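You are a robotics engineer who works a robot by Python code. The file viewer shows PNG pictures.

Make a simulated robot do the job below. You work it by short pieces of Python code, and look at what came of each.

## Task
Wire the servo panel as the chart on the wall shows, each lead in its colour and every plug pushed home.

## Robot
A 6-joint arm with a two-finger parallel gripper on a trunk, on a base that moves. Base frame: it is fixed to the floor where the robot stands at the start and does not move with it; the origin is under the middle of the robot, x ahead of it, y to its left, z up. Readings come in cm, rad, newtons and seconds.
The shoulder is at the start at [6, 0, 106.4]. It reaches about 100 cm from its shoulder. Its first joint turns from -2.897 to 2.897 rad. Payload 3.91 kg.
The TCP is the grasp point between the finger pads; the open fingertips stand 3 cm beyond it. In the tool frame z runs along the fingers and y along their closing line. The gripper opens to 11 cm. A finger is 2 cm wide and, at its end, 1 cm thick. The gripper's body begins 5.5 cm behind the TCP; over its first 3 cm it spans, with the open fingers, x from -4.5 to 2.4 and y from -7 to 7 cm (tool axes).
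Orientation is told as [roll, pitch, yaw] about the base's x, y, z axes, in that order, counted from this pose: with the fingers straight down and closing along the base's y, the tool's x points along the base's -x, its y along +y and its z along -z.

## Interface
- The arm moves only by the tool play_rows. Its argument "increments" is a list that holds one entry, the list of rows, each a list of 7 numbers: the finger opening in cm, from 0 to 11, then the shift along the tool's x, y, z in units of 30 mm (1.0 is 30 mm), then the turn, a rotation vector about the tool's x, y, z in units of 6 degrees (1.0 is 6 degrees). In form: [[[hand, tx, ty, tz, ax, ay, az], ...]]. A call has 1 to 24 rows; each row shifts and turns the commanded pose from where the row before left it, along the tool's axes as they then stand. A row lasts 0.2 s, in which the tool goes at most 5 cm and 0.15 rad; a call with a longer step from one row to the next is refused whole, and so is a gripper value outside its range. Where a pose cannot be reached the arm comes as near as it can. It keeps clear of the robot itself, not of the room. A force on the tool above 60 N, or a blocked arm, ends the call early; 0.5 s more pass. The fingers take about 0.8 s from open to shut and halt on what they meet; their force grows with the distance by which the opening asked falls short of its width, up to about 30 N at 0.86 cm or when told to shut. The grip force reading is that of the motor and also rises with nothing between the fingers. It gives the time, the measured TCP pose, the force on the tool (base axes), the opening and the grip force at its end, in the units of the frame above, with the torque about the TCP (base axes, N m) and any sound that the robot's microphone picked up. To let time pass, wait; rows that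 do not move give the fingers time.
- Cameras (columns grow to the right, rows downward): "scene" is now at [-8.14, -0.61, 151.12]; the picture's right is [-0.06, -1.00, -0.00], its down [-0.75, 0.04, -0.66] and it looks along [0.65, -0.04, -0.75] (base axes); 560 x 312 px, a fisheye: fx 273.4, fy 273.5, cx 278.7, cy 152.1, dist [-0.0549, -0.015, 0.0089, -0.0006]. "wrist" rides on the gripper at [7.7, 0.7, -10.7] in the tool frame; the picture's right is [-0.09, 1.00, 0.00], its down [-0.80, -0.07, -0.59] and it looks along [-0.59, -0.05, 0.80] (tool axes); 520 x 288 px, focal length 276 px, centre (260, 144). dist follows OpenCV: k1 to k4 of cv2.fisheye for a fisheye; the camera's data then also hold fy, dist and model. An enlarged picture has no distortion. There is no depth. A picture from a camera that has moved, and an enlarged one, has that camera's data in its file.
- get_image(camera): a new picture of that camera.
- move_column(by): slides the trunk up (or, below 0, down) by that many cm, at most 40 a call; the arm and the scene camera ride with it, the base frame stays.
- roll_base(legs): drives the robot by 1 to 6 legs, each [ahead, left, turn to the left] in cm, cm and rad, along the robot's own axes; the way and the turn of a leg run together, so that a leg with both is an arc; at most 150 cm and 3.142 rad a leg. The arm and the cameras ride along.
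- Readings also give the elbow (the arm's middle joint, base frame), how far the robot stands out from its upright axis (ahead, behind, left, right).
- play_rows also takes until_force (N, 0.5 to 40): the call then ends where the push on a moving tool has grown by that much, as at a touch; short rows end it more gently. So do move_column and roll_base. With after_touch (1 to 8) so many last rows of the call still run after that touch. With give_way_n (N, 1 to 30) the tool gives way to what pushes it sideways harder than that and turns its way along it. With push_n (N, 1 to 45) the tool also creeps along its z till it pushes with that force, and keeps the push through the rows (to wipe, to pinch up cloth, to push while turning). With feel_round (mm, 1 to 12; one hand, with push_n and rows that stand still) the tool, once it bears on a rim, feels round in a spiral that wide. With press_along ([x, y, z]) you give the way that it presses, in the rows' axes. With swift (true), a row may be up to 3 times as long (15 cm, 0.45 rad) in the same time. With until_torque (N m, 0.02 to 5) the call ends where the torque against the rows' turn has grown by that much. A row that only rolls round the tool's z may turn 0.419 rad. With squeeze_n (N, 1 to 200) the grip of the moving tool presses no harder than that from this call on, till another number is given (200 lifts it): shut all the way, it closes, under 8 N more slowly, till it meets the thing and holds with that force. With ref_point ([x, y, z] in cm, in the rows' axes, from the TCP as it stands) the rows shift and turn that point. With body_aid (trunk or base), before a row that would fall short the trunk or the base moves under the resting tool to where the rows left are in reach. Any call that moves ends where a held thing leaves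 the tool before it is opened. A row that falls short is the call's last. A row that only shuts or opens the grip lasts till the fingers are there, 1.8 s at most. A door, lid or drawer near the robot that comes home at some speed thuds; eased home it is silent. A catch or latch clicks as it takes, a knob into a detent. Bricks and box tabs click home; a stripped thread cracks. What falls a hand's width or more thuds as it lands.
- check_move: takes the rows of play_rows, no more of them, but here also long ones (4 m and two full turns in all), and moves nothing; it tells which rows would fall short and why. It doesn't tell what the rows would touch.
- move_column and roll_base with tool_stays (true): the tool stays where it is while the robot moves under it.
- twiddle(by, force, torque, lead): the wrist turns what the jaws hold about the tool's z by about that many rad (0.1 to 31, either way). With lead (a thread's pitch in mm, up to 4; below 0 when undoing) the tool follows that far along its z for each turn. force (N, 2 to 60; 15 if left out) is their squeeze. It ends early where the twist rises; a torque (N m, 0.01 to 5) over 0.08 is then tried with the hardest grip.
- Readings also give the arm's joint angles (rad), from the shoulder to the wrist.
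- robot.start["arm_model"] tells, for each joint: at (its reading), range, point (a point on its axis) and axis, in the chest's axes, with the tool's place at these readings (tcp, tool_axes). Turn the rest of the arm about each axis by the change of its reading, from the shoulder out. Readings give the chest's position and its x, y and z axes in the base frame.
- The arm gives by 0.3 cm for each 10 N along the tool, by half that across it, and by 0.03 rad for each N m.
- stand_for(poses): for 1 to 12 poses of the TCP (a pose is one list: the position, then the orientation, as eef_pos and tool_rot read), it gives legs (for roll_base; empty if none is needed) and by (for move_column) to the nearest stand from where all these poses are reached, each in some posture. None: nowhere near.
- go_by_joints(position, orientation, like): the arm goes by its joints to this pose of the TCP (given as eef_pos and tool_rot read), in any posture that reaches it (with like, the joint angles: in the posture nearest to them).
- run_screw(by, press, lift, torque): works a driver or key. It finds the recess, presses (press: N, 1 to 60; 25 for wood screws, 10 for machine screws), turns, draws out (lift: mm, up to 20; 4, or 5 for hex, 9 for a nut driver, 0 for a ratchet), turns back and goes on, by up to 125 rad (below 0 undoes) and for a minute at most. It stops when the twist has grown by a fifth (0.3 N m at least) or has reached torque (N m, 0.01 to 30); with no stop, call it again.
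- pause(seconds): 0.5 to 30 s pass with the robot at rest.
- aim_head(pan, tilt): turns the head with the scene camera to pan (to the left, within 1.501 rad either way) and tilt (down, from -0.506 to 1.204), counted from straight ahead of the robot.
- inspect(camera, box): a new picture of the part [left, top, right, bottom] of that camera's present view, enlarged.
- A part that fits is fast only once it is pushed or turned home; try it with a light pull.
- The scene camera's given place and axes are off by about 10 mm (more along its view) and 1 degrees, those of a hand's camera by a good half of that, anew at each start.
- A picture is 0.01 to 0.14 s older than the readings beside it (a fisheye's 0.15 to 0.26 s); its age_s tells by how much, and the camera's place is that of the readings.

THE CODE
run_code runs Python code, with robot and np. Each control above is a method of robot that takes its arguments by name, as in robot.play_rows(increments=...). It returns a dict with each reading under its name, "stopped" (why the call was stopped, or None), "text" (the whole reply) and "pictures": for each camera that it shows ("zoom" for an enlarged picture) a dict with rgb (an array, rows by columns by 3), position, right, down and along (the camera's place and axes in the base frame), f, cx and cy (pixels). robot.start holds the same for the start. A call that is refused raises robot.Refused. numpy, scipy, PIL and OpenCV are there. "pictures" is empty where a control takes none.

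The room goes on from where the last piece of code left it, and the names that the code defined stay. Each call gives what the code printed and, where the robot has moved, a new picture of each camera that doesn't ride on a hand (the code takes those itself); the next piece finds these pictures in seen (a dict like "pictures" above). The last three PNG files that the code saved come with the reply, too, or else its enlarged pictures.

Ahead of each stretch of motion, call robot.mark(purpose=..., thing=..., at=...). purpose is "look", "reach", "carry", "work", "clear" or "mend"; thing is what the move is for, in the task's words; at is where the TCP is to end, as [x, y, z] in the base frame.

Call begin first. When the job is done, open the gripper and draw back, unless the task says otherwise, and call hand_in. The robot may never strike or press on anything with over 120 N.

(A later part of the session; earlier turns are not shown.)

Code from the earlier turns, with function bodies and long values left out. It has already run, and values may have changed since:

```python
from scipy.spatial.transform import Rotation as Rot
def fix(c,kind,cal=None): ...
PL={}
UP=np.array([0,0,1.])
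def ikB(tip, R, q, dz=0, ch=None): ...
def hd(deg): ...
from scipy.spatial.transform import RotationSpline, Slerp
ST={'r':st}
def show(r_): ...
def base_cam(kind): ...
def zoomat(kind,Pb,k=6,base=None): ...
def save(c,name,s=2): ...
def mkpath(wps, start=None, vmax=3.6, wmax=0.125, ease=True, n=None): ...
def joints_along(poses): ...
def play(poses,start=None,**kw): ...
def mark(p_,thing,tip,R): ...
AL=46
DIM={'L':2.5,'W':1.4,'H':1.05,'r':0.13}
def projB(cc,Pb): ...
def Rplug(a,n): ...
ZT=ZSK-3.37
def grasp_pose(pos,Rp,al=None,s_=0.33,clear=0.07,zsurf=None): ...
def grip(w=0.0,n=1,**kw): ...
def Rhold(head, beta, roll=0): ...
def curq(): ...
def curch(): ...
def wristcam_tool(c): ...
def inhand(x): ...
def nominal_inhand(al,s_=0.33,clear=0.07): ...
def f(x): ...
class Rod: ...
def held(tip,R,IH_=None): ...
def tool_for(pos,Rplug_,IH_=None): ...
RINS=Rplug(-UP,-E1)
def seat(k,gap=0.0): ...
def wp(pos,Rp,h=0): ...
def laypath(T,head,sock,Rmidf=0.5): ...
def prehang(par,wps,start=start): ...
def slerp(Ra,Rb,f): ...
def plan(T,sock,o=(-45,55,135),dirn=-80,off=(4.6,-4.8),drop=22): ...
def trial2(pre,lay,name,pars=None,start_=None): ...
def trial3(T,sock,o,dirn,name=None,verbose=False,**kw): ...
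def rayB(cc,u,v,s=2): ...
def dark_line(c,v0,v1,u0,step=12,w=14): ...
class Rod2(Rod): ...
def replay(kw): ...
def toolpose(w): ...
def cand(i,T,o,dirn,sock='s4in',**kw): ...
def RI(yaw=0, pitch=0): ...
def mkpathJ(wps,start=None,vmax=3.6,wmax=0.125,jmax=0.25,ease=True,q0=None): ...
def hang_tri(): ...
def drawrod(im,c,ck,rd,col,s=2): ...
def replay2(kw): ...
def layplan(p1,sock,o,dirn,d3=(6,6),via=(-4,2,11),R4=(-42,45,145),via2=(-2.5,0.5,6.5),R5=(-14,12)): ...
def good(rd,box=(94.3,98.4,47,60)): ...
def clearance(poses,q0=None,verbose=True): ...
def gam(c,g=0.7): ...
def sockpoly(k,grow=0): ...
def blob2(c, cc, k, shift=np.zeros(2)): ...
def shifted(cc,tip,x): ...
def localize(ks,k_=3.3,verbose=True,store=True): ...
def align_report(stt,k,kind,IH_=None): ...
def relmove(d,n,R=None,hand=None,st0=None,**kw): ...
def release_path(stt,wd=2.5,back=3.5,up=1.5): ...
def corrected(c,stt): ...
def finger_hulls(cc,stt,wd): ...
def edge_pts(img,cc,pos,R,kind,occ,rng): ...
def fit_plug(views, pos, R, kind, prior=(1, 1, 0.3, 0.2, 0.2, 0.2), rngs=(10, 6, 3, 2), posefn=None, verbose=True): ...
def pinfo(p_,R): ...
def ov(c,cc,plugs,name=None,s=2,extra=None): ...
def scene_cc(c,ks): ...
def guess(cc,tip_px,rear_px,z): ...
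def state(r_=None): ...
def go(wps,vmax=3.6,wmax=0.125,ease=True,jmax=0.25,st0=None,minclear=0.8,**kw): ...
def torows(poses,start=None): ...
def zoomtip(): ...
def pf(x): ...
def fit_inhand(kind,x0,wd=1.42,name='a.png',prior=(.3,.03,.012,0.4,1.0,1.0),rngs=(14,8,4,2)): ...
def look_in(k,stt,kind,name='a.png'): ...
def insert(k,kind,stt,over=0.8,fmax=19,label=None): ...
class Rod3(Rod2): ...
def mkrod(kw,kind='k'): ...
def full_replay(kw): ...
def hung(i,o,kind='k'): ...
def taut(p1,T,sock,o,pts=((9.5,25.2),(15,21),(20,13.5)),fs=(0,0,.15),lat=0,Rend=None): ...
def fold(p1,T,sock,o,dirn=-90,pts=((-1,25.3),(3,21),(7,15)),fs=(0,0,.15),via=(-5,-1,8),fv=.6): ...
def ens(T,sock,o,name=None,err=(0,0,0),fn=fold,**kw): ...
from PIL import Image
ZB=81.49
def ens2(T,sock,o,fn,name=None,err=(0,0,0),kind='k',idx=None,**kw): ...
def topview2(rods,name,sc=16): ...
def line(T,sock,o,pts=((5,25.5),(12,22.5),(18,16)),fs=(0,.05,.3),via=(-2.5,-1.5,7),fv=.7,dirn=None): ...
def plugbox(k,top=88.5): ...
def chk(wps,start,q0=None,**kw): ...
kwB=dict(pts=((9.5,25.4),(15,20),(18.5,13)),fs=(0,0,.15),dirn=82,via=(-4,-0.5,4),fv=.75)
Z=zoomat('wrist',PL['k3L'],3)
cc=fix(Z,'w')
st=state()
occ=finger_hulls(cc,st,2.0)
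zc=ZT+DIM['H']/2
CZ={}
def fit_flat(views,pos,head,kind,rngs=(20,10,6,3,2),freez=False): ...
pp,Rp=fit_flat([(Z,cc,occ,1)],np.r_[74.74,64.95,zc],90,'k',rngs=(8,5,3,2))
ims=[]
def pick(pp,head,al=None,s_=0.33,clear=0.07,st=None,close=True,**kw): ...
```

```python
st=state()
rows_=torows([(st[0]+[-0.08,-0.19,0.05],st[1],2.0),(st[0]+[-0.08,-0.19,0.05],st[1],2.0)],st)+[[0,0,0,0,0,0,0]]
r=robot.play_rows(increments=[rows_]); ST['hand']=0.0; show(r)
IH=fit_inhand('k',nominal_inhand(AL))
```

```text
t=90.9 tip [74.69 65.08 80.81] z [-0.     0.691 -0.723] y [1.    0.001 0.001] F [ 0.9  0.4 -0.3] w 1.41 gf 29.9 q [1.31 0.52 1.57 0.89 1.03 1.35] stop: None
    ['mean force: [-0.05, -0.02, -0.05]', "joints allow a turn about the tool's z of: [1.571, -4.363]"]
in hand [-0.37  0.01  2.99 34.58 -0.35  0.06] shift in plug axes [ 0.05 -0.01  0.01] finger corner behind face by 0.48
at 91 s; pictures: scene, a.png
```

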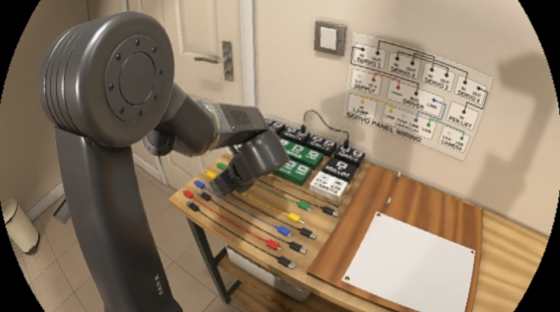

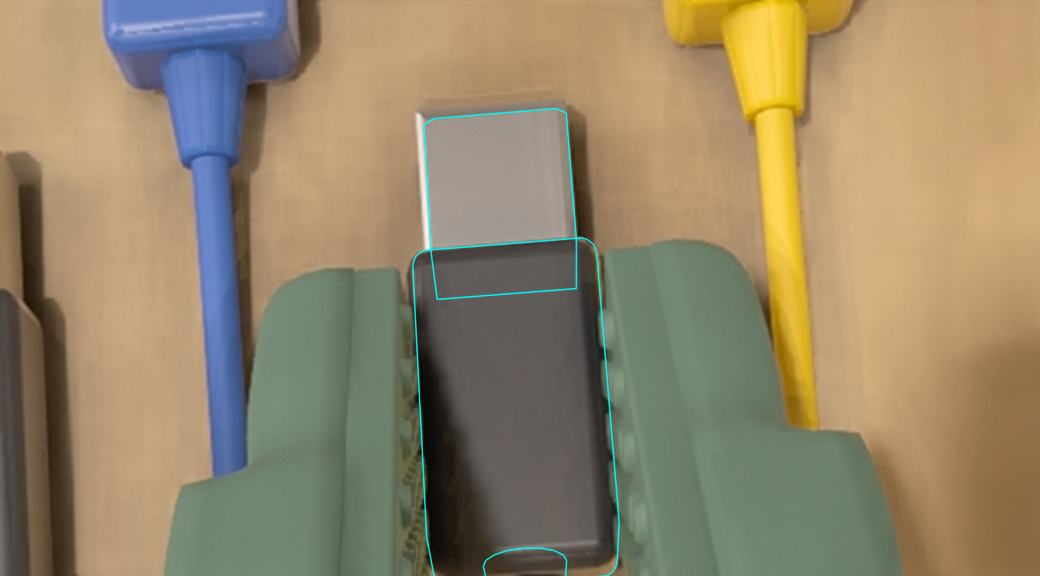

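```python
def inhand_fix(kind,x0,wd=1.42,name='a.png',rngs=(14,8,4,2)):
    Z=robot.inspect(camera='wrist',box=[205,55,345,142])['pictures']['zoom']; cw=wristcam_tool(Z)
    occ=finger_hulls(cw,(np.array([0,0,3.]),np.eye(3)),wd+0.1); x0=np.array(x0,float); out={}; R0=inhand(x0)[1]
    def pf(x): out['x']=x0+np.r_[R0@[x[0],0,0],0,0,0]; return inhand(out['x'])
    p_,R=fit_plug([(Z,cw,occ,1)],*inhand(x0),kind,prior=(1,1,1,1,1,1),rngs=rngs,posefn=pf,verbose=True)
    if name: ov(Z,cw,[(p_,R,kind)],name)
    x=out['x']; fc=R.T@(np.array([1,0,3])-p_)
    print('in hand',x.round(2),'shift in plug axes',(R.T@(x[:3]-x0[:3])).round(2),'finger corner behind face by',round(DIM['L']/2-fc[0],2)); return x
IH=inhand_fix('k',nominal_inhand(AL))
c=zoomat('scene',PL['k2R'],6); save(c,'b.png',1.7)
cs=fix(c,'s')
```

```text
fit n [62] rms 0.5 pos [-0.4   0.    2.97] head 0.0 pitch -44.0 roll 180.0
in hand [-0.4   0.    2.97 46.    0.    0.  ] shift in plug axes [ 0.02  0.   -0.  ] finger corner behind face by 0.24
at 91 s; pictures: a.png, b.png
```

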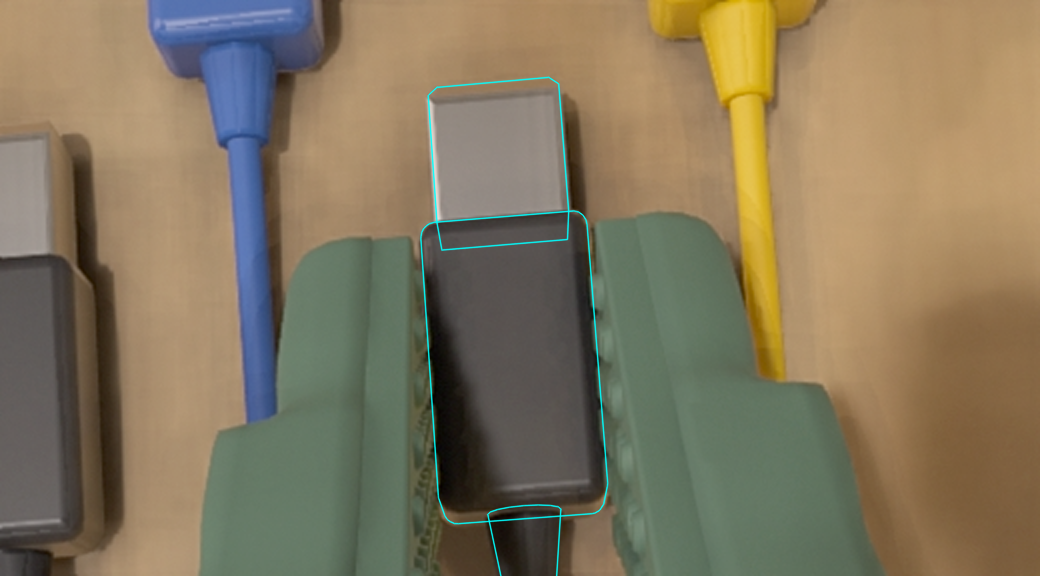

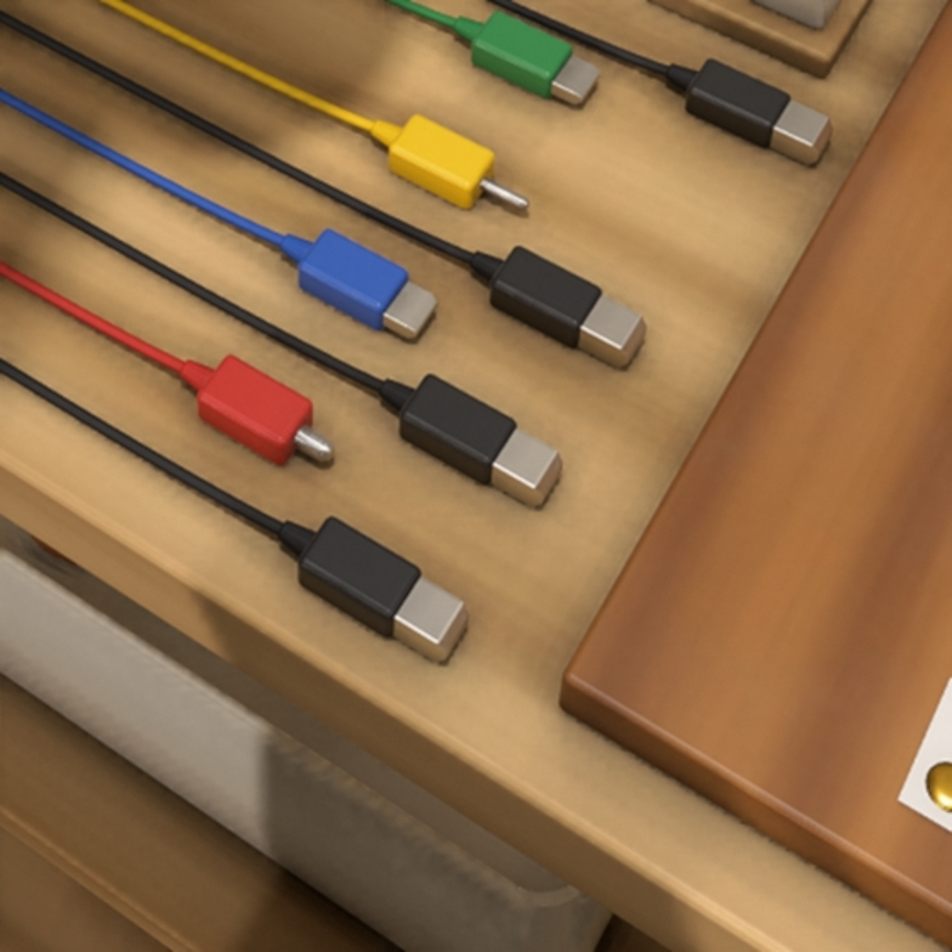

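```python
def retime(wps,start,vmax=3.3,wmax=0.12,up=2.5,down=5.0,jmax=0.25):
    # smooth path with chosen ramp lengths (rows), so a hanging plug swings little
    dense=mkpath(wps,start,vmax/6,wmax/6,ease=False); q=curq(); ch=curch(); q,_=ikB(*start,q,0,ch); ds=[]
    for t,R,h in dense:
        q2,ok=ikB(t,R,q,0,ch); ds.append(max(1/6,np.abs(q2-q).max()/jmax)); q=q2
    ss=np.r_[0,np.cumsum(ds)]; L=ss[-1]; N=int(np.ceil(L))
    while True:
        w_=np.minimum(1,np.minimum((np.arange(N)+.5)/up,(N-np.arange(N)-.5)/down))
        if w_.sum()>=L*0.98: break
        N+=1
    us=np.minimum(np.cumsum(w_)/w_.sum()*L,L); P_=np.array([start[0]]+[d[0] for d in dense]); sl=Slerp(ss,Rot.from_matrix([start[1]]+[d[1] for d in dense])); hs=np.r_[ST.get('hand',11),[d[2] for d in dense]]
    return [(np.array([np.interp(u,ss,P_[:,i]) for i in range(3)]),sl(u).as_matrix(),float(np.interp(u,ss,hs))) for u in us]
o=(70,-25,0); T=np.array([94.6,27.3,ZB]); off=np.array([-1.55,-4.25,-26.7]); p1=T-off
st=state(); p0=held(*st)[0]
W2=[wp(p0+[0,-1.2,4],Rhold(90,-2)),wp([74.8,56.5,96.5],Rhold(90,-12)),wp([75.3,45.5,106],Rhold(88,-22)),wp([80,39.5,110.6],Rhold(80,-25)),wp([89,34.3,111.2],Rhold(73,-25)),wp(p1+[0,0,2],Rhold(*o))]
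ps=retime(W2,st); assert joints_along(ps); clearance(ps)
mark('carry','black lead (SERVO 2 OUT to SERVO 3 IN), first plug',*tool_for(seat('s2out')+[0,0,2],RINS))
r=play(ps,st)
cs=[zoomat('scene',T+[0,0,4],4) for i in range(2)]
Image.fromarray(np.hstack([c['rgb'] for c in cs])).save('a.png')
```

```text
rows 22 ik ok True limit hit False min [1.31 0.33 0.48 0.89 1.03 1.35] max [2.04 0.78 1.57 1.25 1.88 1.82] max step [0.07 0.06 0.1  0.04 0.09 0.06]
clearance {'cam': (12.7, [96.2, 31.7, 110.5]), 'body': (6.0, [74.8, 65.0, 81.6]), 'wrist': (9.2, [74.8, 65.0, 81.6]), 'fore': (15.2, [96.2, 31.7, 110.5])}
t=96.2 tip [ 96.18  31.64 110.52] z [ 0.317  0.877 -0.361] y [ 0.94  -0.341 -0.002] F [ 0.5 -0.2 -0.8] w 1.41 gf 30.1 q [2.03 0.78 0.47 1.25 1.79 1.83] stop: None
    ["joints allow a turn about the tool's z of: [1.047, -4.712]"]
    err [ 0.14 -0.09  0.18] [ 0.001 -0.     0.003]
at 98 s; pictures: scene, a.png
```

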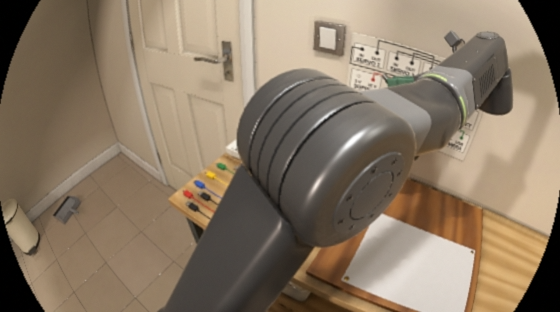

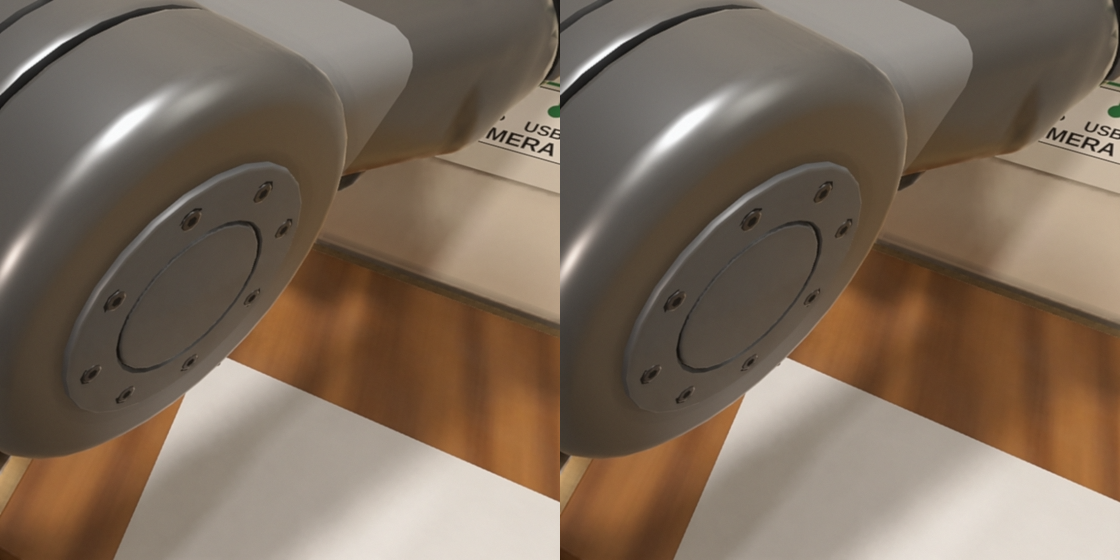

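```python
w=base_cam('wrist'); cw=fix(w,'w')
ov(w,cw,[(T+[0,0,2+2.5],Rplug(-UP,hd(-110)),'k')],'a.png')
print(projB(cw,T+[0,0,3]))
```

```text
[[284.001 265.822]]
at 98 s; pictures: a.png
```

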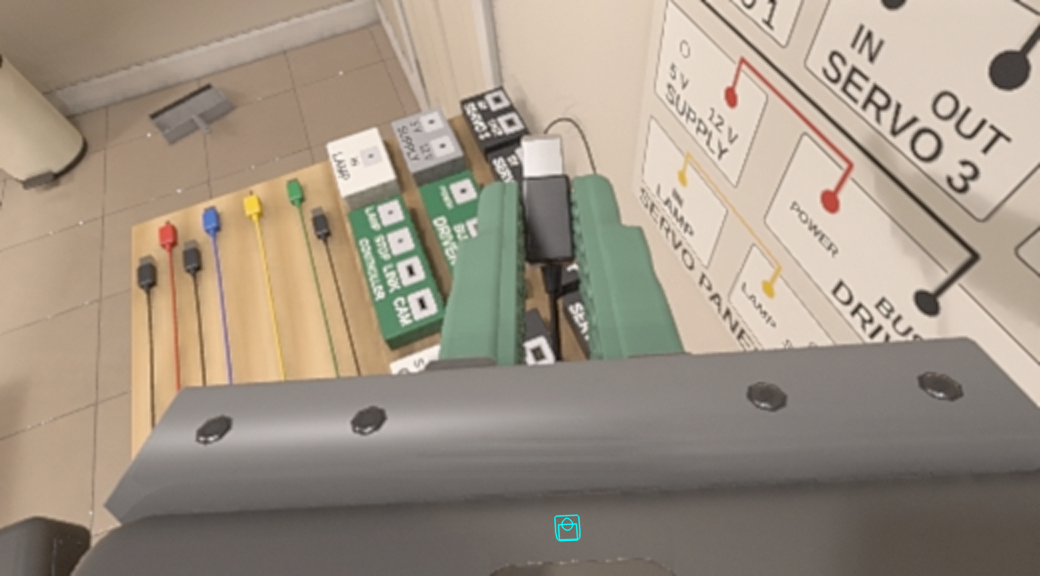

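```python
st=state()
L_=line(T,'s2out',o,**kwB)
W3=[wp(p1+[0.1,0.8,0.2],Rhold(*o))]+L_[:4]+[wp(seat('s2out')+[-1.4,0,2.15],RINS),wp(seat('s2out')+[0,0,2.0],RINS)]
ps=retime(W3,st,vmax=2.8,wmax=0.13,up=3,down=3); assert joints_along(ps); clearance(ps)
r=play(ps,st)
stt=localize(['s2in','s2out','dLINK','pen','s4out','BUS'])
align_report(stt,'s2out','k'); look_in('s2out',stt,'k'); save(base_cam('wrist'),'w.png')
save(zoomat('scene',[97,31,82],4),'b.png',1.5)
```

```text
rows 29 ik ok True limit hit False min [ 1.36  0.65  0.47 -0.45  0.34  0.46] max [2.03 0.78 1.37 1.25 1.79 1.83] max step [0.04 0.03 0.07 0.17 0.11 0.1 ]
clearance {'cam': (5.3, [104.9, 47.0, 86.3]), 'body': (5.6, [98.6, 46.4, 90.9]), 'wrist': (9.2, [98.6, 46.4, 90.9]), 'fore': (10.2, [97.7, 46.2, 92.5])}
t=105.0 tip [104.95  47.    85.98] z [ 0.721 -0.005 -0.693] y [ 0.006  1.    -0.001] F [ 0.1 -0.  -0.8] w 1.41 gf 30.1 q [ 1.37  0.72  1.31 -0.44  0.35  0.56] stop: None
    ["joints allow a turn about the tool's z of: [2.443, -3.491]"]
    err [ 0.06 -0.14 -0.34] [-0.003  0.002 -0.004]
   s2in [2.1 0.6] 0.95 
   s2out [4.3 0.7] 0.93 
   s4out [8.2 0.8] 0.96 
   shift [-0.145 -0.074  0.042] [ 0.8  0.1 -0.4] sd [0.025 0.01  0.012] res [ 0.2  0.1 -0.2 -0.  -0.1 -0.1]
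tip - socket [-0.053 -0.048  0.411] axis [-0.002 -0.002 -1.   ] w [-0.005 -1.     0.002]
at 105 s; pictures: scene, a.png, w.png, b.png
```

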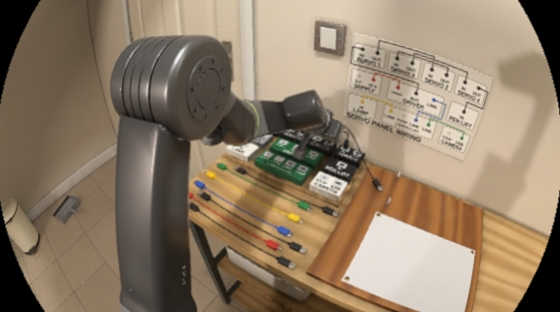

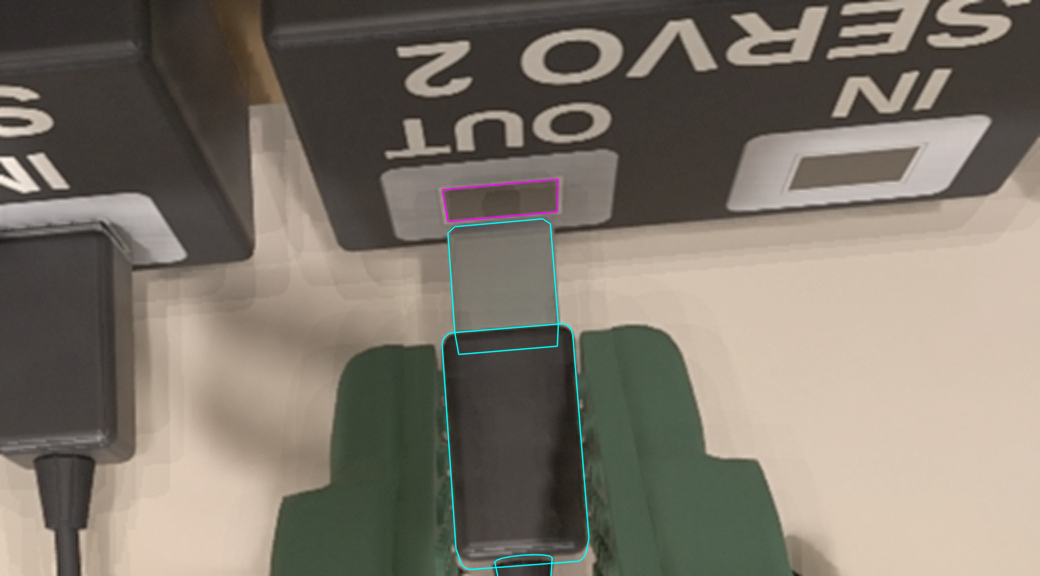

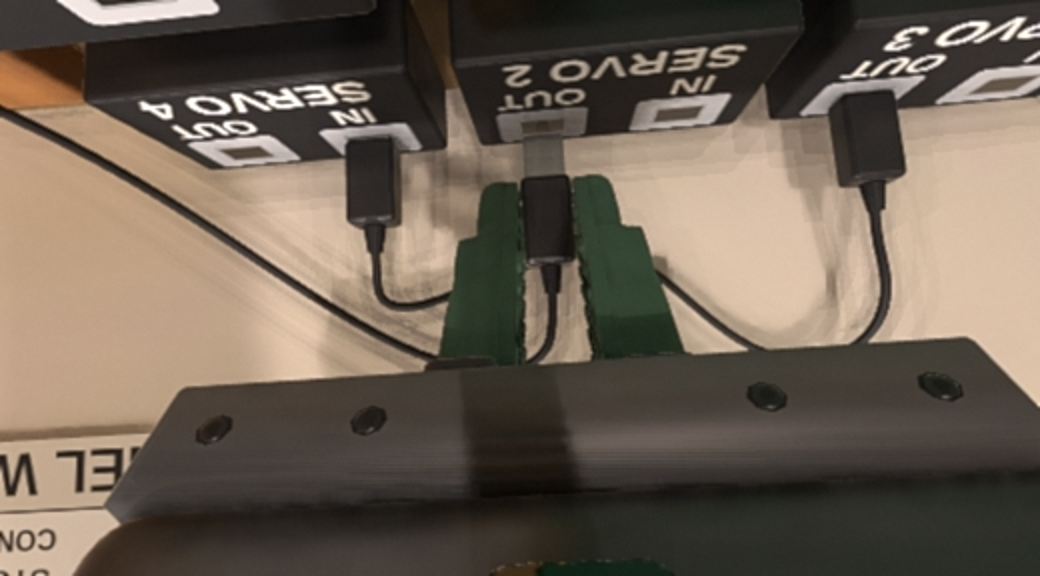

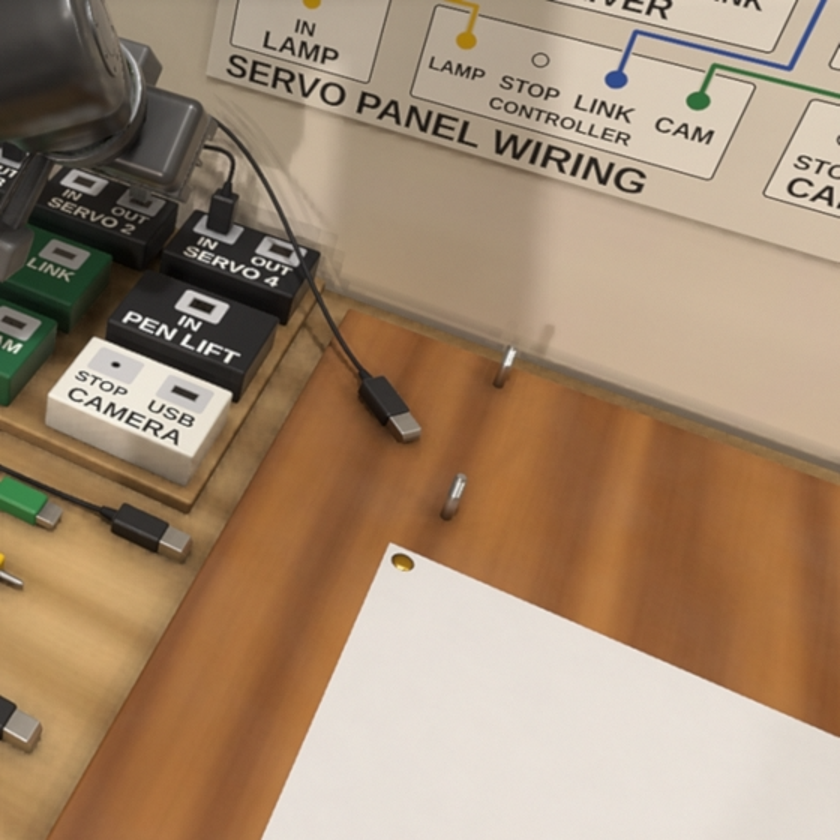

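```python
r=insert('s2out','k',stt,label='black lead, plug into SERVO 2 OUT')
stt=localize(['s2in','s4out','s3in','dLINK','pen','BUS'])
align_report(stt,'s2out','k'); look_in('s2out',stt,'k')
c=zoomat('scene',[97,30,82],6); cs=scene_cc(zoomat('scene',[97,38,83],4),['s4out','pen','camUSB']); save(c,'b.png',2)
```

```text
tip - socket [-0.053 -0.048  0.411] axis [-0.002 -0.002 -1.   ] w [-0.005 -1.     0.002]
t=107.9 tip [105.05  46.91  84.42] z [ 0.722 -0.004 -0.692] y [ 0.002  1.    -0.003] F [ 1.1 -0.1  2.1] w 1.41 gf 30.9 q [ 1.37  0.74  1.34 -0.52  0.3   0.64] stop: None
    ["joints allow a turn about the tool's z of: [2.443, -3.665]", 'heard: snap']
   s2in [15.5 -4.1] 0.97 
   s4out [16.4 -5. ] 0.98 
   s3in not found
   dLINK not found
   pen not found
   shift [-0.049 -0.281  0.071] [-1.3  0.  -0. ] sd [0.023 0.011 0.011] res [-0.  -0.1 -0.1  0.1]
tip - socket [ 0.075 -0.028 -1.301] axis [ 0.003 -0.005 -1.   ] w [-0.001 -1.     0.005]
scene shift [-0.7 -0.4] 2
at 108 s; pictures: scene, a.png, b.png
```

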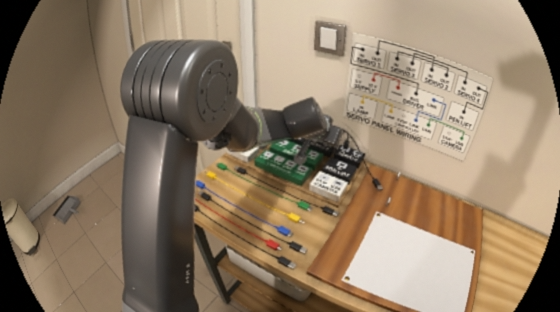

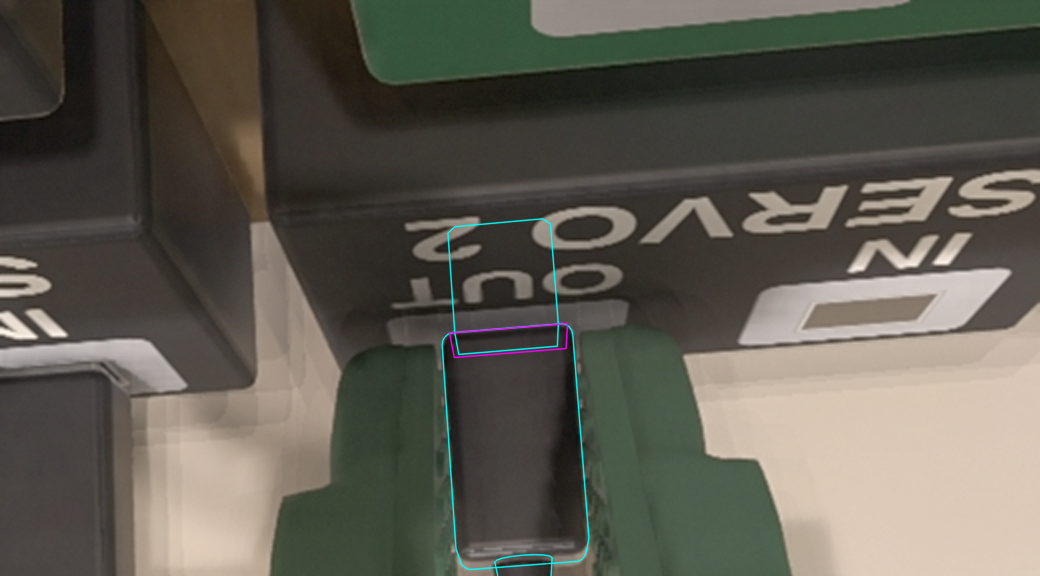

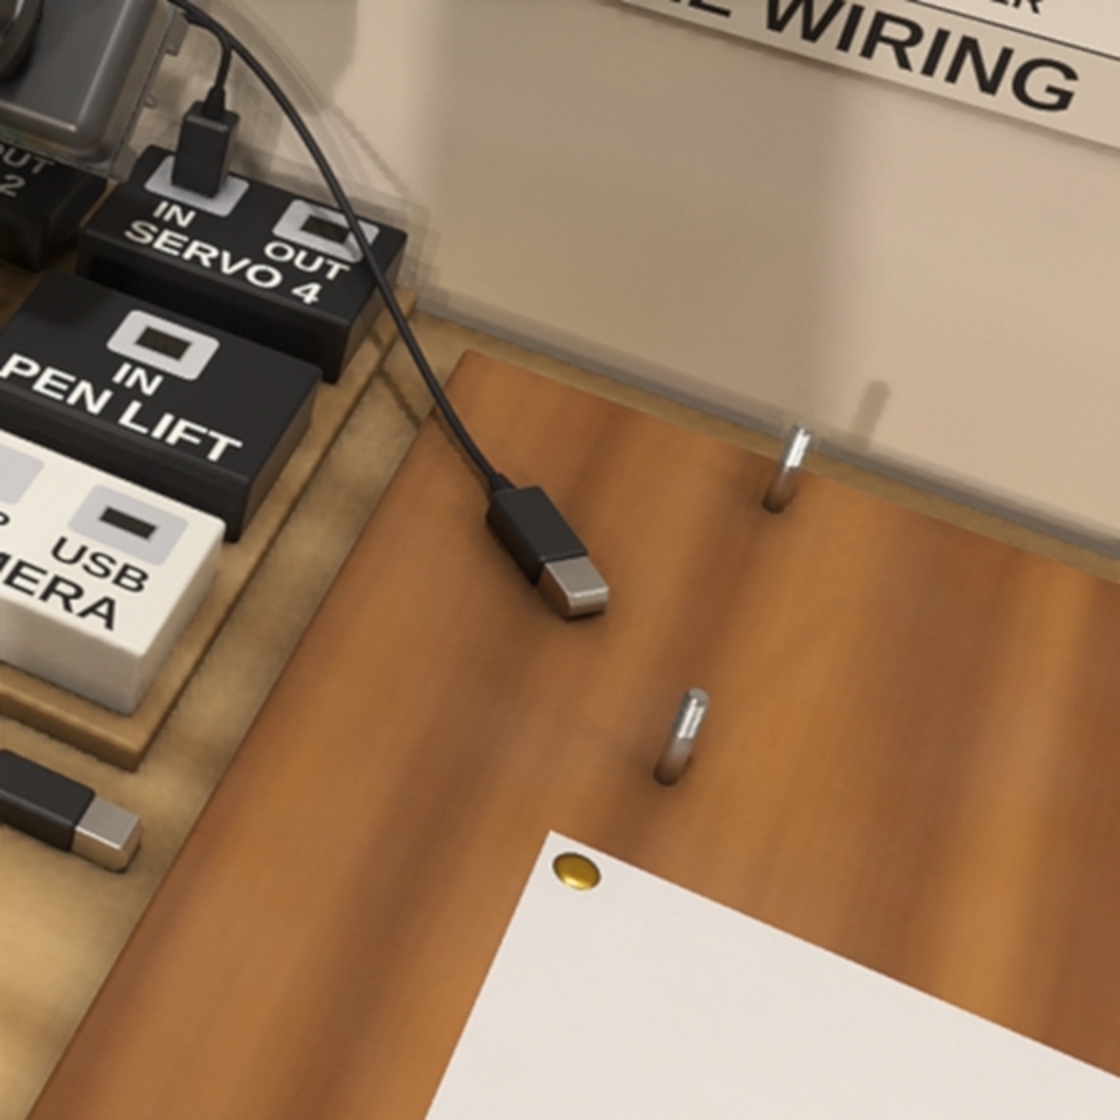

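```python
STT_DONE=stt
cc=scene_cc(c,['s4out','pen','camUSB'])
zb=ZB+DIM['H']/2
p_,R_=guess(cc,(585,600),(512,500),zb); h0=np.degrees(np.arctan2(R_[1,0],R_[0,0])); print(p_,h0)
pB,RB=fit_flat([(c,cc,[],1)],p_,h0,'k',rngs=(10,6,3,2))
p2,R2=fit_plug([(c,cc,[],1)],pB,RB,'k',prior=(1,1,.1,.2,.2,.2),rngs=(4,3,2))
im=ov(c,cc,[(pB,RB,'k')],None,4); u,v=(projB(cc,pB)[0]*4).astype(int); im2=ov(c,cc,[(p2,R2,'k')],None,4)
Image.fromarray(np.hstack([im[v-250:v+250,u-250:u+250],im2[v-250:v+250,u-250:u+250]])).save('a.png')
```

```text
scene shift [-0.9 -0.4] 2
[97.394 29.11  82.005] -134.9088597386826
fit n [50] rms 0.13 pos [97.28 29.08 82.  ] head -134.2 pitch -0.0 roll 0.0
fit n [53] rms 0.18 pos [97.3  29.09 82.01] head -133.6 pitch 1.2 roll 2.0
at 108 s; pictures: a.png
```

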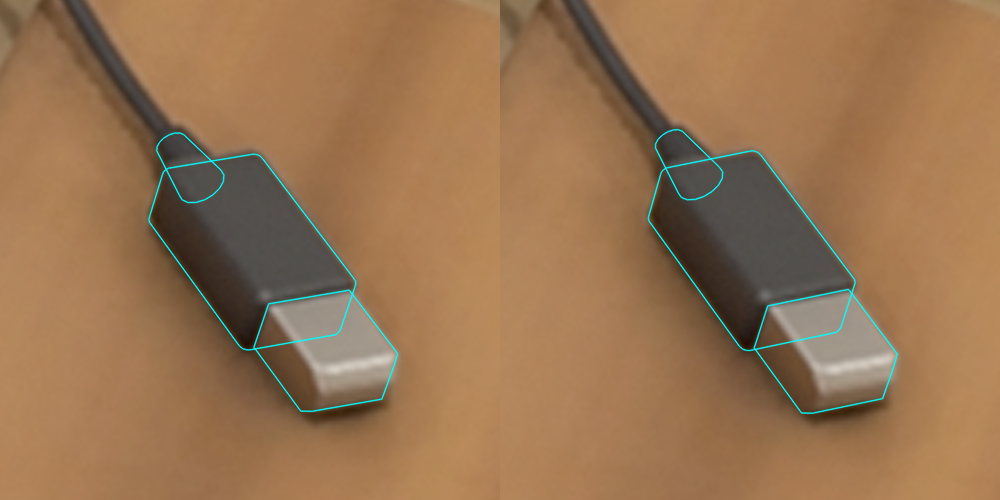

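```python
def gp(p,head,al,s_=0.33,clear=0.1): return grasp_pose(np.array(p,float),Rplug(hd(head),UP),al,s_,clear)
qh=np.array([1.46,1.03,0.84,-0.69,1.59,-1.1])
for head,al in [(-122,72),(-122,68),(-118,66),(-114,62),(-110,55),(-106,48),(-102,46),(-104,46)]:
    t,R=gp(pB,head,al); q,ok=ikB(t,R,qh,0,curch()); w_=clearance([(t,R,2.5)],q,verbose=False); print(head,al,ok,q.round(2),{k:v[0] for k,v in w_.items()})
pre,w1=release_path(STT_DONE); ST['hand']=2.5
tS,RS=gp(pB,-119,69)
W=[w1,(np.array([97.5,40,90.5]),slerp(STT_DONE[1],RS,.45),2.8),(tS+[0,1.2,4.6],slerp(STT_DONE[1],RS,.92),2.9),(tS+[0,0,2.3],RS,2.9)]
ps,q=chk(W,pre[-1][:2])
```

```text
-122 72 True [ 1.58  1.    0.69 -0.27  1.61 -1.01] {'cam': 10.0, 'body': 2.1, 'wrist': 2.0, 'fore': 2.3}
-122 68 True [ 1.56  1.03  0.67 -0.32  1.66 -1.  ] {'cam': 9.4, 'body': 1.7, 'wrist': 1.2, 'fore': 1.6}
-118 66 True [ 1.55  1.02  0.69 -0.36  1.64 -1.05] {'cam': 9.0, 'body': 1.7, 'wrist': 1.3, 'fore': 2.0}
-114 62 True [ 1.53  1.03  0.71 -0.44  1.63 -1.09] {'cam': 8.4, 'body': 1.7, 'wrist': 1.3, 'fore': 2.2}
-110 55 True [ 1.49  1.04  0.74 -0.55  1.63 -1.1 ] {'cam': 7.7, 'body': 1.6, 'wrist': 1.2, 'fore': 2.6}
-106 48 True [ 1.46  1.05  0.79 -0.67  1.61 -1.11] {'cam': 7.3, 'body': 1.8, 'wrist': 1.4, 'fore': 3.4}
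-102 46 True [ 1.45  1.03  0.85 -0.72  1.56 -1.13] {'cam': 7.4, 'body': 2.4, 'wrist': 2.3, 'fore': 4.6}
-104 46 True [ 1.46  1.04  0.82 -0.71  1.59 -1.11] {'cam': 7.2, 'body': 2.0, 'wrist': 1.8, 'fore': 4.0}
rows 16 ok True min [ 1.36  0.58  0.66 -0.49  0.32 -1.06] max [ 1.56  1.    1.37 -0.04  1.67  0.61] end [ 1.56  1.    0.66 -0.32  1.67 -1.06]
clearance {'cam': (4.3, [104.2, 47.0, 85.4]), 'body': (1.9, [97.1, 28.8, 84.2]), 'wrist': (1.7, [97.1, 28.8, 84.2]), 'fore': (2.1, [97.1, 28.8, 84.2])}
at 108 s; pictures: none, as the robot has not moved
```

```python
ps=pre+retime(W,pre[-1][:2],vmax=3.4,wmax=0.125,up=2,down=3.5)
assert joints_along(ps); clearance(ps)
mark('reach','black lead (SERVO 2 OUT to SERVO 3 IN), second plug',*gp(pB,-104,46))
r=play(ps,STT_DONE)
def see_plug(p,head,kind,k=2.6,name='a.png',rngs=(25,12,6,3,2),freez=False):
    st=state(); Z=zoomat('wrist',p,k); cc=fix(Z,'w'); occ=finger_hulls(cc,st,ST['r']['gripper_width'])
    pp,Rp=fit_flat([(Z,cc,occ,1)],p,head,kind,rngs=rngs,freez=freez); ov(Z,cc,[(pp,Rp,kind)],name); ST['view']=(Z,cc,occ,1)
    return pp,np.degrees(np.arctan2(Rp[1,0],Rp[0,0]))
pp,hh=see_plug(pB,-134,'k')
save(base_cam('wrist'),'w.png')
```

```text
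rows 20 ik ok True limit hit False min [ 1.36  0.58  0.66 -0.52  0.3  -1.06] max [ 1.56  1.    1.38 -0.04  1.67  0.64] max step [0.03 0.06 0.08 0.16 0.14 0.24]
clearance {'cam': (2.9, [104.9, 47.0, 84.0]), 'body': (1.9, [97.1, 28.8, 84.2]), 'wrist': (1.7, [97.1, 28.8, 84.2]), 'fore': (2.1, [97.1, 28.8, 84.2])}
t=112.8 tip [97.09 28.9  84.24] z [-0.178 -0.313 -0.933] y [-0.876  0.483  0.006] F [-0.2 -0.3  0.6] w 2.91 gf 0.0 q [ 1.56  1.    0.65 -0.32  1.67 -1.06] stop: None
    ["joints allow a turn about the tool's z of: [4.014, -1.92]"]
    err [-0.28 -0.12 -0.07] [0.002 0.008 0.004]
fit n [93] rms 0.3 pos [97.16 29.23 82.  ] head -133.5 pitch -0.0 roll 0.0
at 113 s; pictures: scene, a.png, w.png
```

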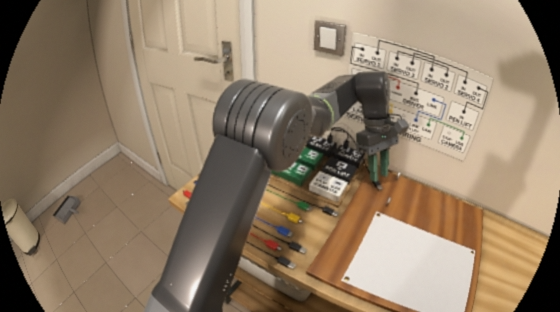

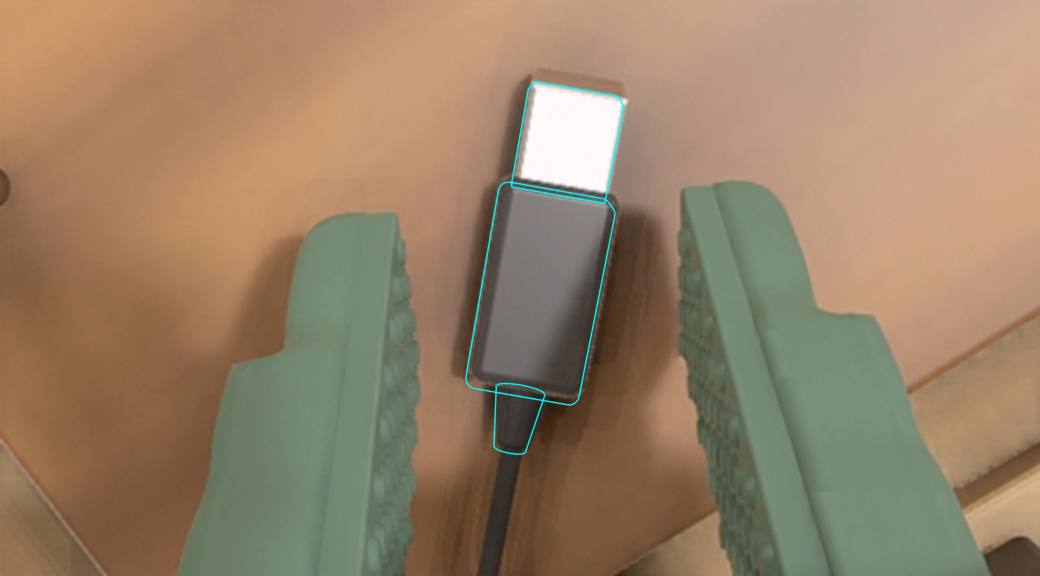

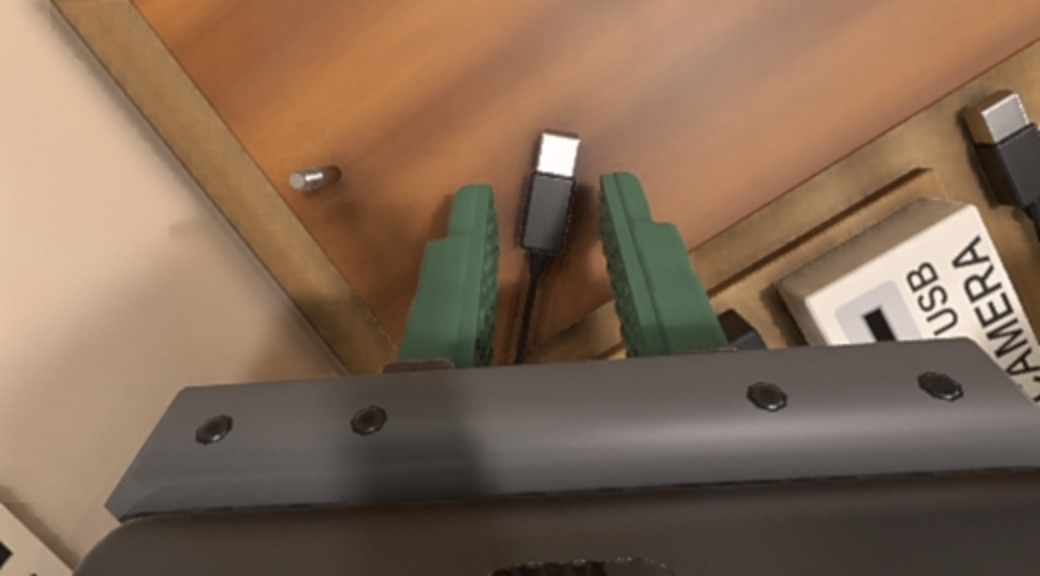

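```python
pp=pp+0.06*hd(hh)
st=state()
seq=[(gp(pp,-119,69,clear=1.5),2.9),(gp(pp,-119,69,clear=0.9),2.9),(gp(pp,-119,68,clear=0.45),2.9),(gp(pp,-118.5,66.5,clear=0.2),1.85),(gp(pp,-117,63.5,clear=0.16),1.85),(gp(pp,-114,59.5,clear=0.14),1.85),
     (gp(pp,-111,55,clear=0.13),1.85),(gp(pp,-108,51,clear=0.12),1.85),(gp(pp,-105.5,48,clear=0.1),1.85),(gp(pp,-104,46,clear=0.09),1.85)]
ps=[(a[0],a[1],h) for a,h in seq]; assert joints_along(ps); clearance(ps)
r=play(ps,st,until_force=4)
p3,h3=see_plug(pp,-114,'k',k=3.2)
st=state(); print('rel to grasp',(Rplug(hd(-104),UP).T@(st[0]-gp(p3,-104,46,clear=0.07)[0])).round(2))
```

```text
rows 10 ik ok True limit hit False min [ 1.45  1.    0.65 -0.71  1.59 -1.11] max [ 1.56  1.05  0.83 -0.32  1.67 -1.04] max step [0.02 0.01 0.03 0.08 0.03 0.02]
clearance {'cam': (7.4, [97.0, 28.9, 82.3]), 'body': (1.6, [97.0, 28.9, 82.1]), 'wrist': (1.1, [97.0, 28.9, 82.1]), 'fore': (2.0, [97.0, 28.9, 82.1])}
t=115.4 tip [97.3  29.04 82.41] z [-0.165 -0.674 -0.72 ] y [-0.969  0.246 -0.008] F [ 0.   0.1 -0.8] w 1.87 gf 0.5 q [ 1.45  1.04  0.82 -0.71  1.6  -1.1 ] stop: None
    ["joints allow a turn about the tool's z of: [4.014, -1.745]"]
    err [ 0.13 -0.03  0.07] [-0.005 -0.005 -0.004]
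fit n [70] rms 0.17 pos [97.05 28.91 82.  ] head -120.0 pitch -0.0 roll 0.0
rel to grasp [-0.29  0.14  0.09]
at 115 s; pictures: scene, a.png
```

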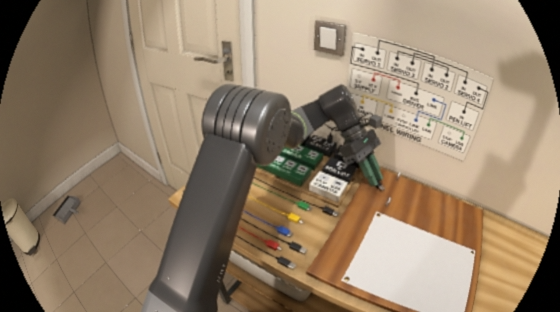

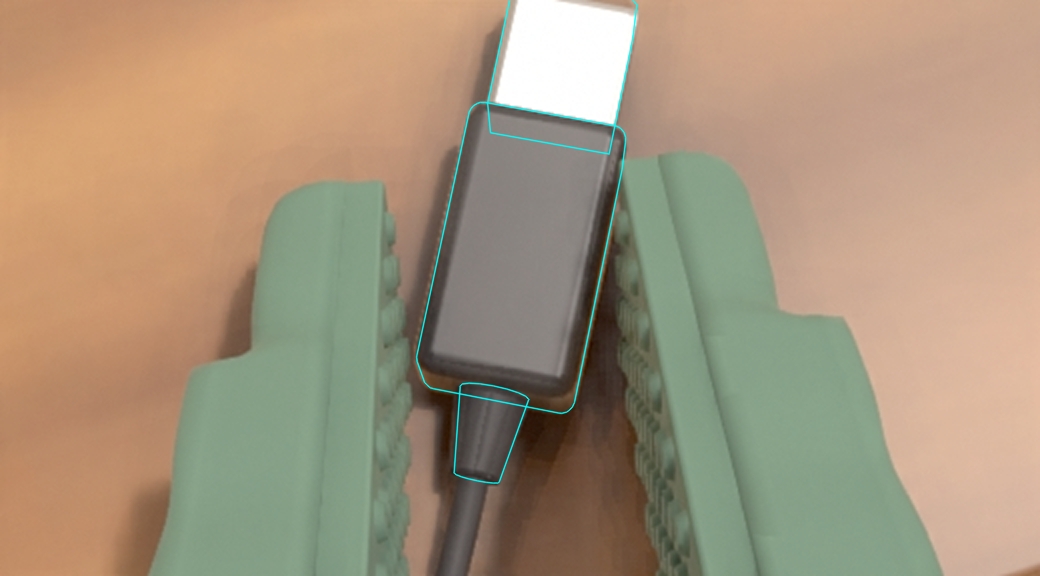

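```python
a_=hd(-104); l_=np.cross(UP,a_)
d=[a_*0.1-l_*0.05+[0,0,-0.07],a_*0.18-l_*0.08+[0,0,-0.14],a_*0.2-l_*0.08+[0,0,-0.21],a_*0.2-l_*0.08+[0,0,-0.28],a_*0.2-l_*0.08+[0,0,-0.35],a_*0.2-l_*0.08+[0,0,-0.42]]
r=relmove(d,0,until_force=1.5)
if r['stopped']:
    grip(0.0); IH=inhand_fix('k',nominal_inhand(46,0.33,0.0))
```

```text
t=117.0 tip [97.13 28.87 82.29] z [-0.165 -0.674 -0.72 ] y [-0.969  0.246 -0.008] F [-0.6 -0.2 -0.2] w 1.87 gf 0.2 q [ 1.45  1.04  0.83 -0.71  1.59 -1.1 ] stop: stopped in row 5: the force on the tool changed by as much as was asked; the commanded pose now lies on the row's line, as far along as the tool got
    ["joints allow a turn about the tool's z of: [4.014, -1.745]", "stopped in row 5: the force on the tool changed by as much as was asked; the commanded pose now lies on the row's line, as far along as the tool got"]
t=118.1 tip [97.15 28.83 82.3 ] z [-0.168 -0.672 -0.721] y [-0.969  0.247 -0.004] F [ 0.1 -0.3  0.4] w 1.41 gf 28.3 q [ 1.45  1.04  0.82 -0.71  1.59 -1.1 ] stop: None
    ['mean force: [0.05, -0.08, 0.22]', "joints allow a turn about the tool's z of: [4.014, -1.745]"]
fit n [34] rms 0.5 pos [-0.37  0.    2.89] head 0.0 pitch -44.0 roll 180.0
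in hand [-0.37  0.    2.89 46.    0.    0.  ] shift in plug axes [-0.02  0.   -0.  ] finger corner behind face by 0.21
at 118 s; pictures: scene, a.png
```

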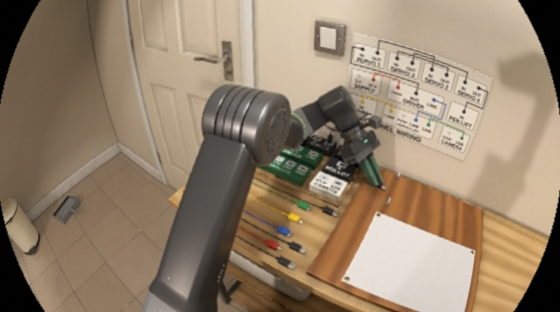

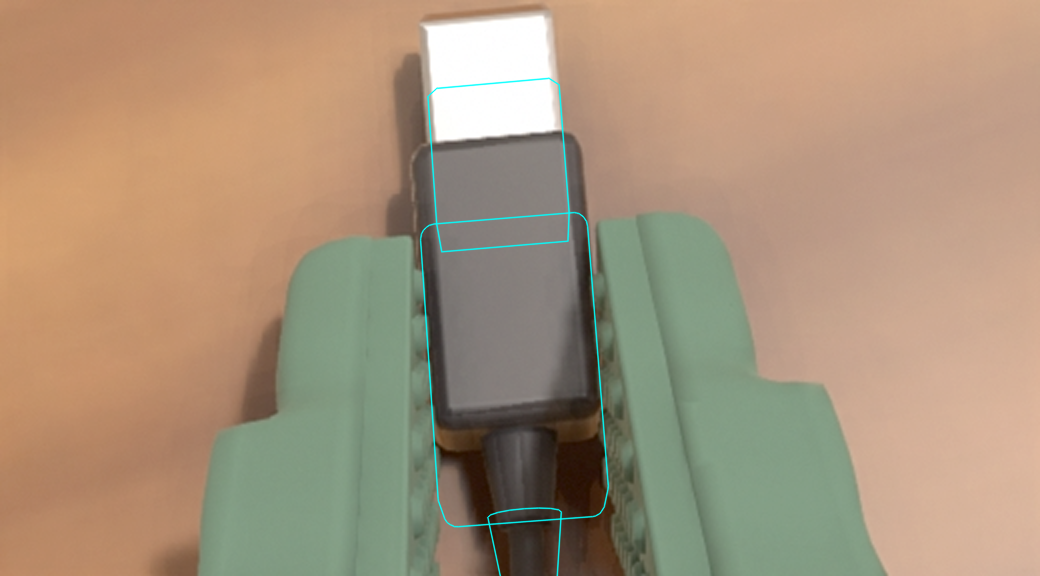

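```python
def inhand_fix(kind,x0,wd=1.42,name='a.png',rngs=(14,8,4,2),free_al=False):
    Z=robot.inspect(camera='wrist',box=[195,48,355,137])['pictures']['zoom']; cw=wristcam_tool(Z)
    occ=finger_hulls(cw,(np.array([0,0,3.]),np.eye(3)),wd+0.1); x0=np.array(x0,float); out={}; R0=inhand(x0)[1]
    def pf(x): out['x']=x0+np.r_[R0@[x[0],0,0],x[3]*57.3*free_al,0,0]; return inhand(out['x'])
    p_,R=fit_plug([(Z,cw,occ,1)],*inhand(x0),kind,prior=(1,1,1,1,1,1),rngs=rngs,posefn=pf,verbose=False)
    if name: ov(Z,cw,[(p_,R,kind)],name)
    x=out['x']; fc=R.T@(np.array([1,0,3])-p_)
    print('in hand',x.round(2),'shift in plug axes',(R.T@(x[:3]-x0[:3])).round(2),'finger corner behind face by',round(DIM['L']/2-fc[0],2)); return x
IH=inhand_fix('k',nominal_inhand(46,-0.35,0.03))
_=inhand_fix('k',IH,name='b.png',free_al=True,rngs=(4,2))
save(zoomat('scene',state()[0],6),'c.png',1.7)
```

```text
in hand [ 0.08  0.    3.36 46.    0.    0.  ] shift in plug axes [-0.04  0.    0.  ] finger corner behind face by 0.86
in hand [ 0.1   0.    3.39 42.93  0.    0.  ] shift in plug axes [0.03 0.   0.  ] finger corner behind face by 0.94
at 118 s; pictures: a.png, b.png, c.png
```

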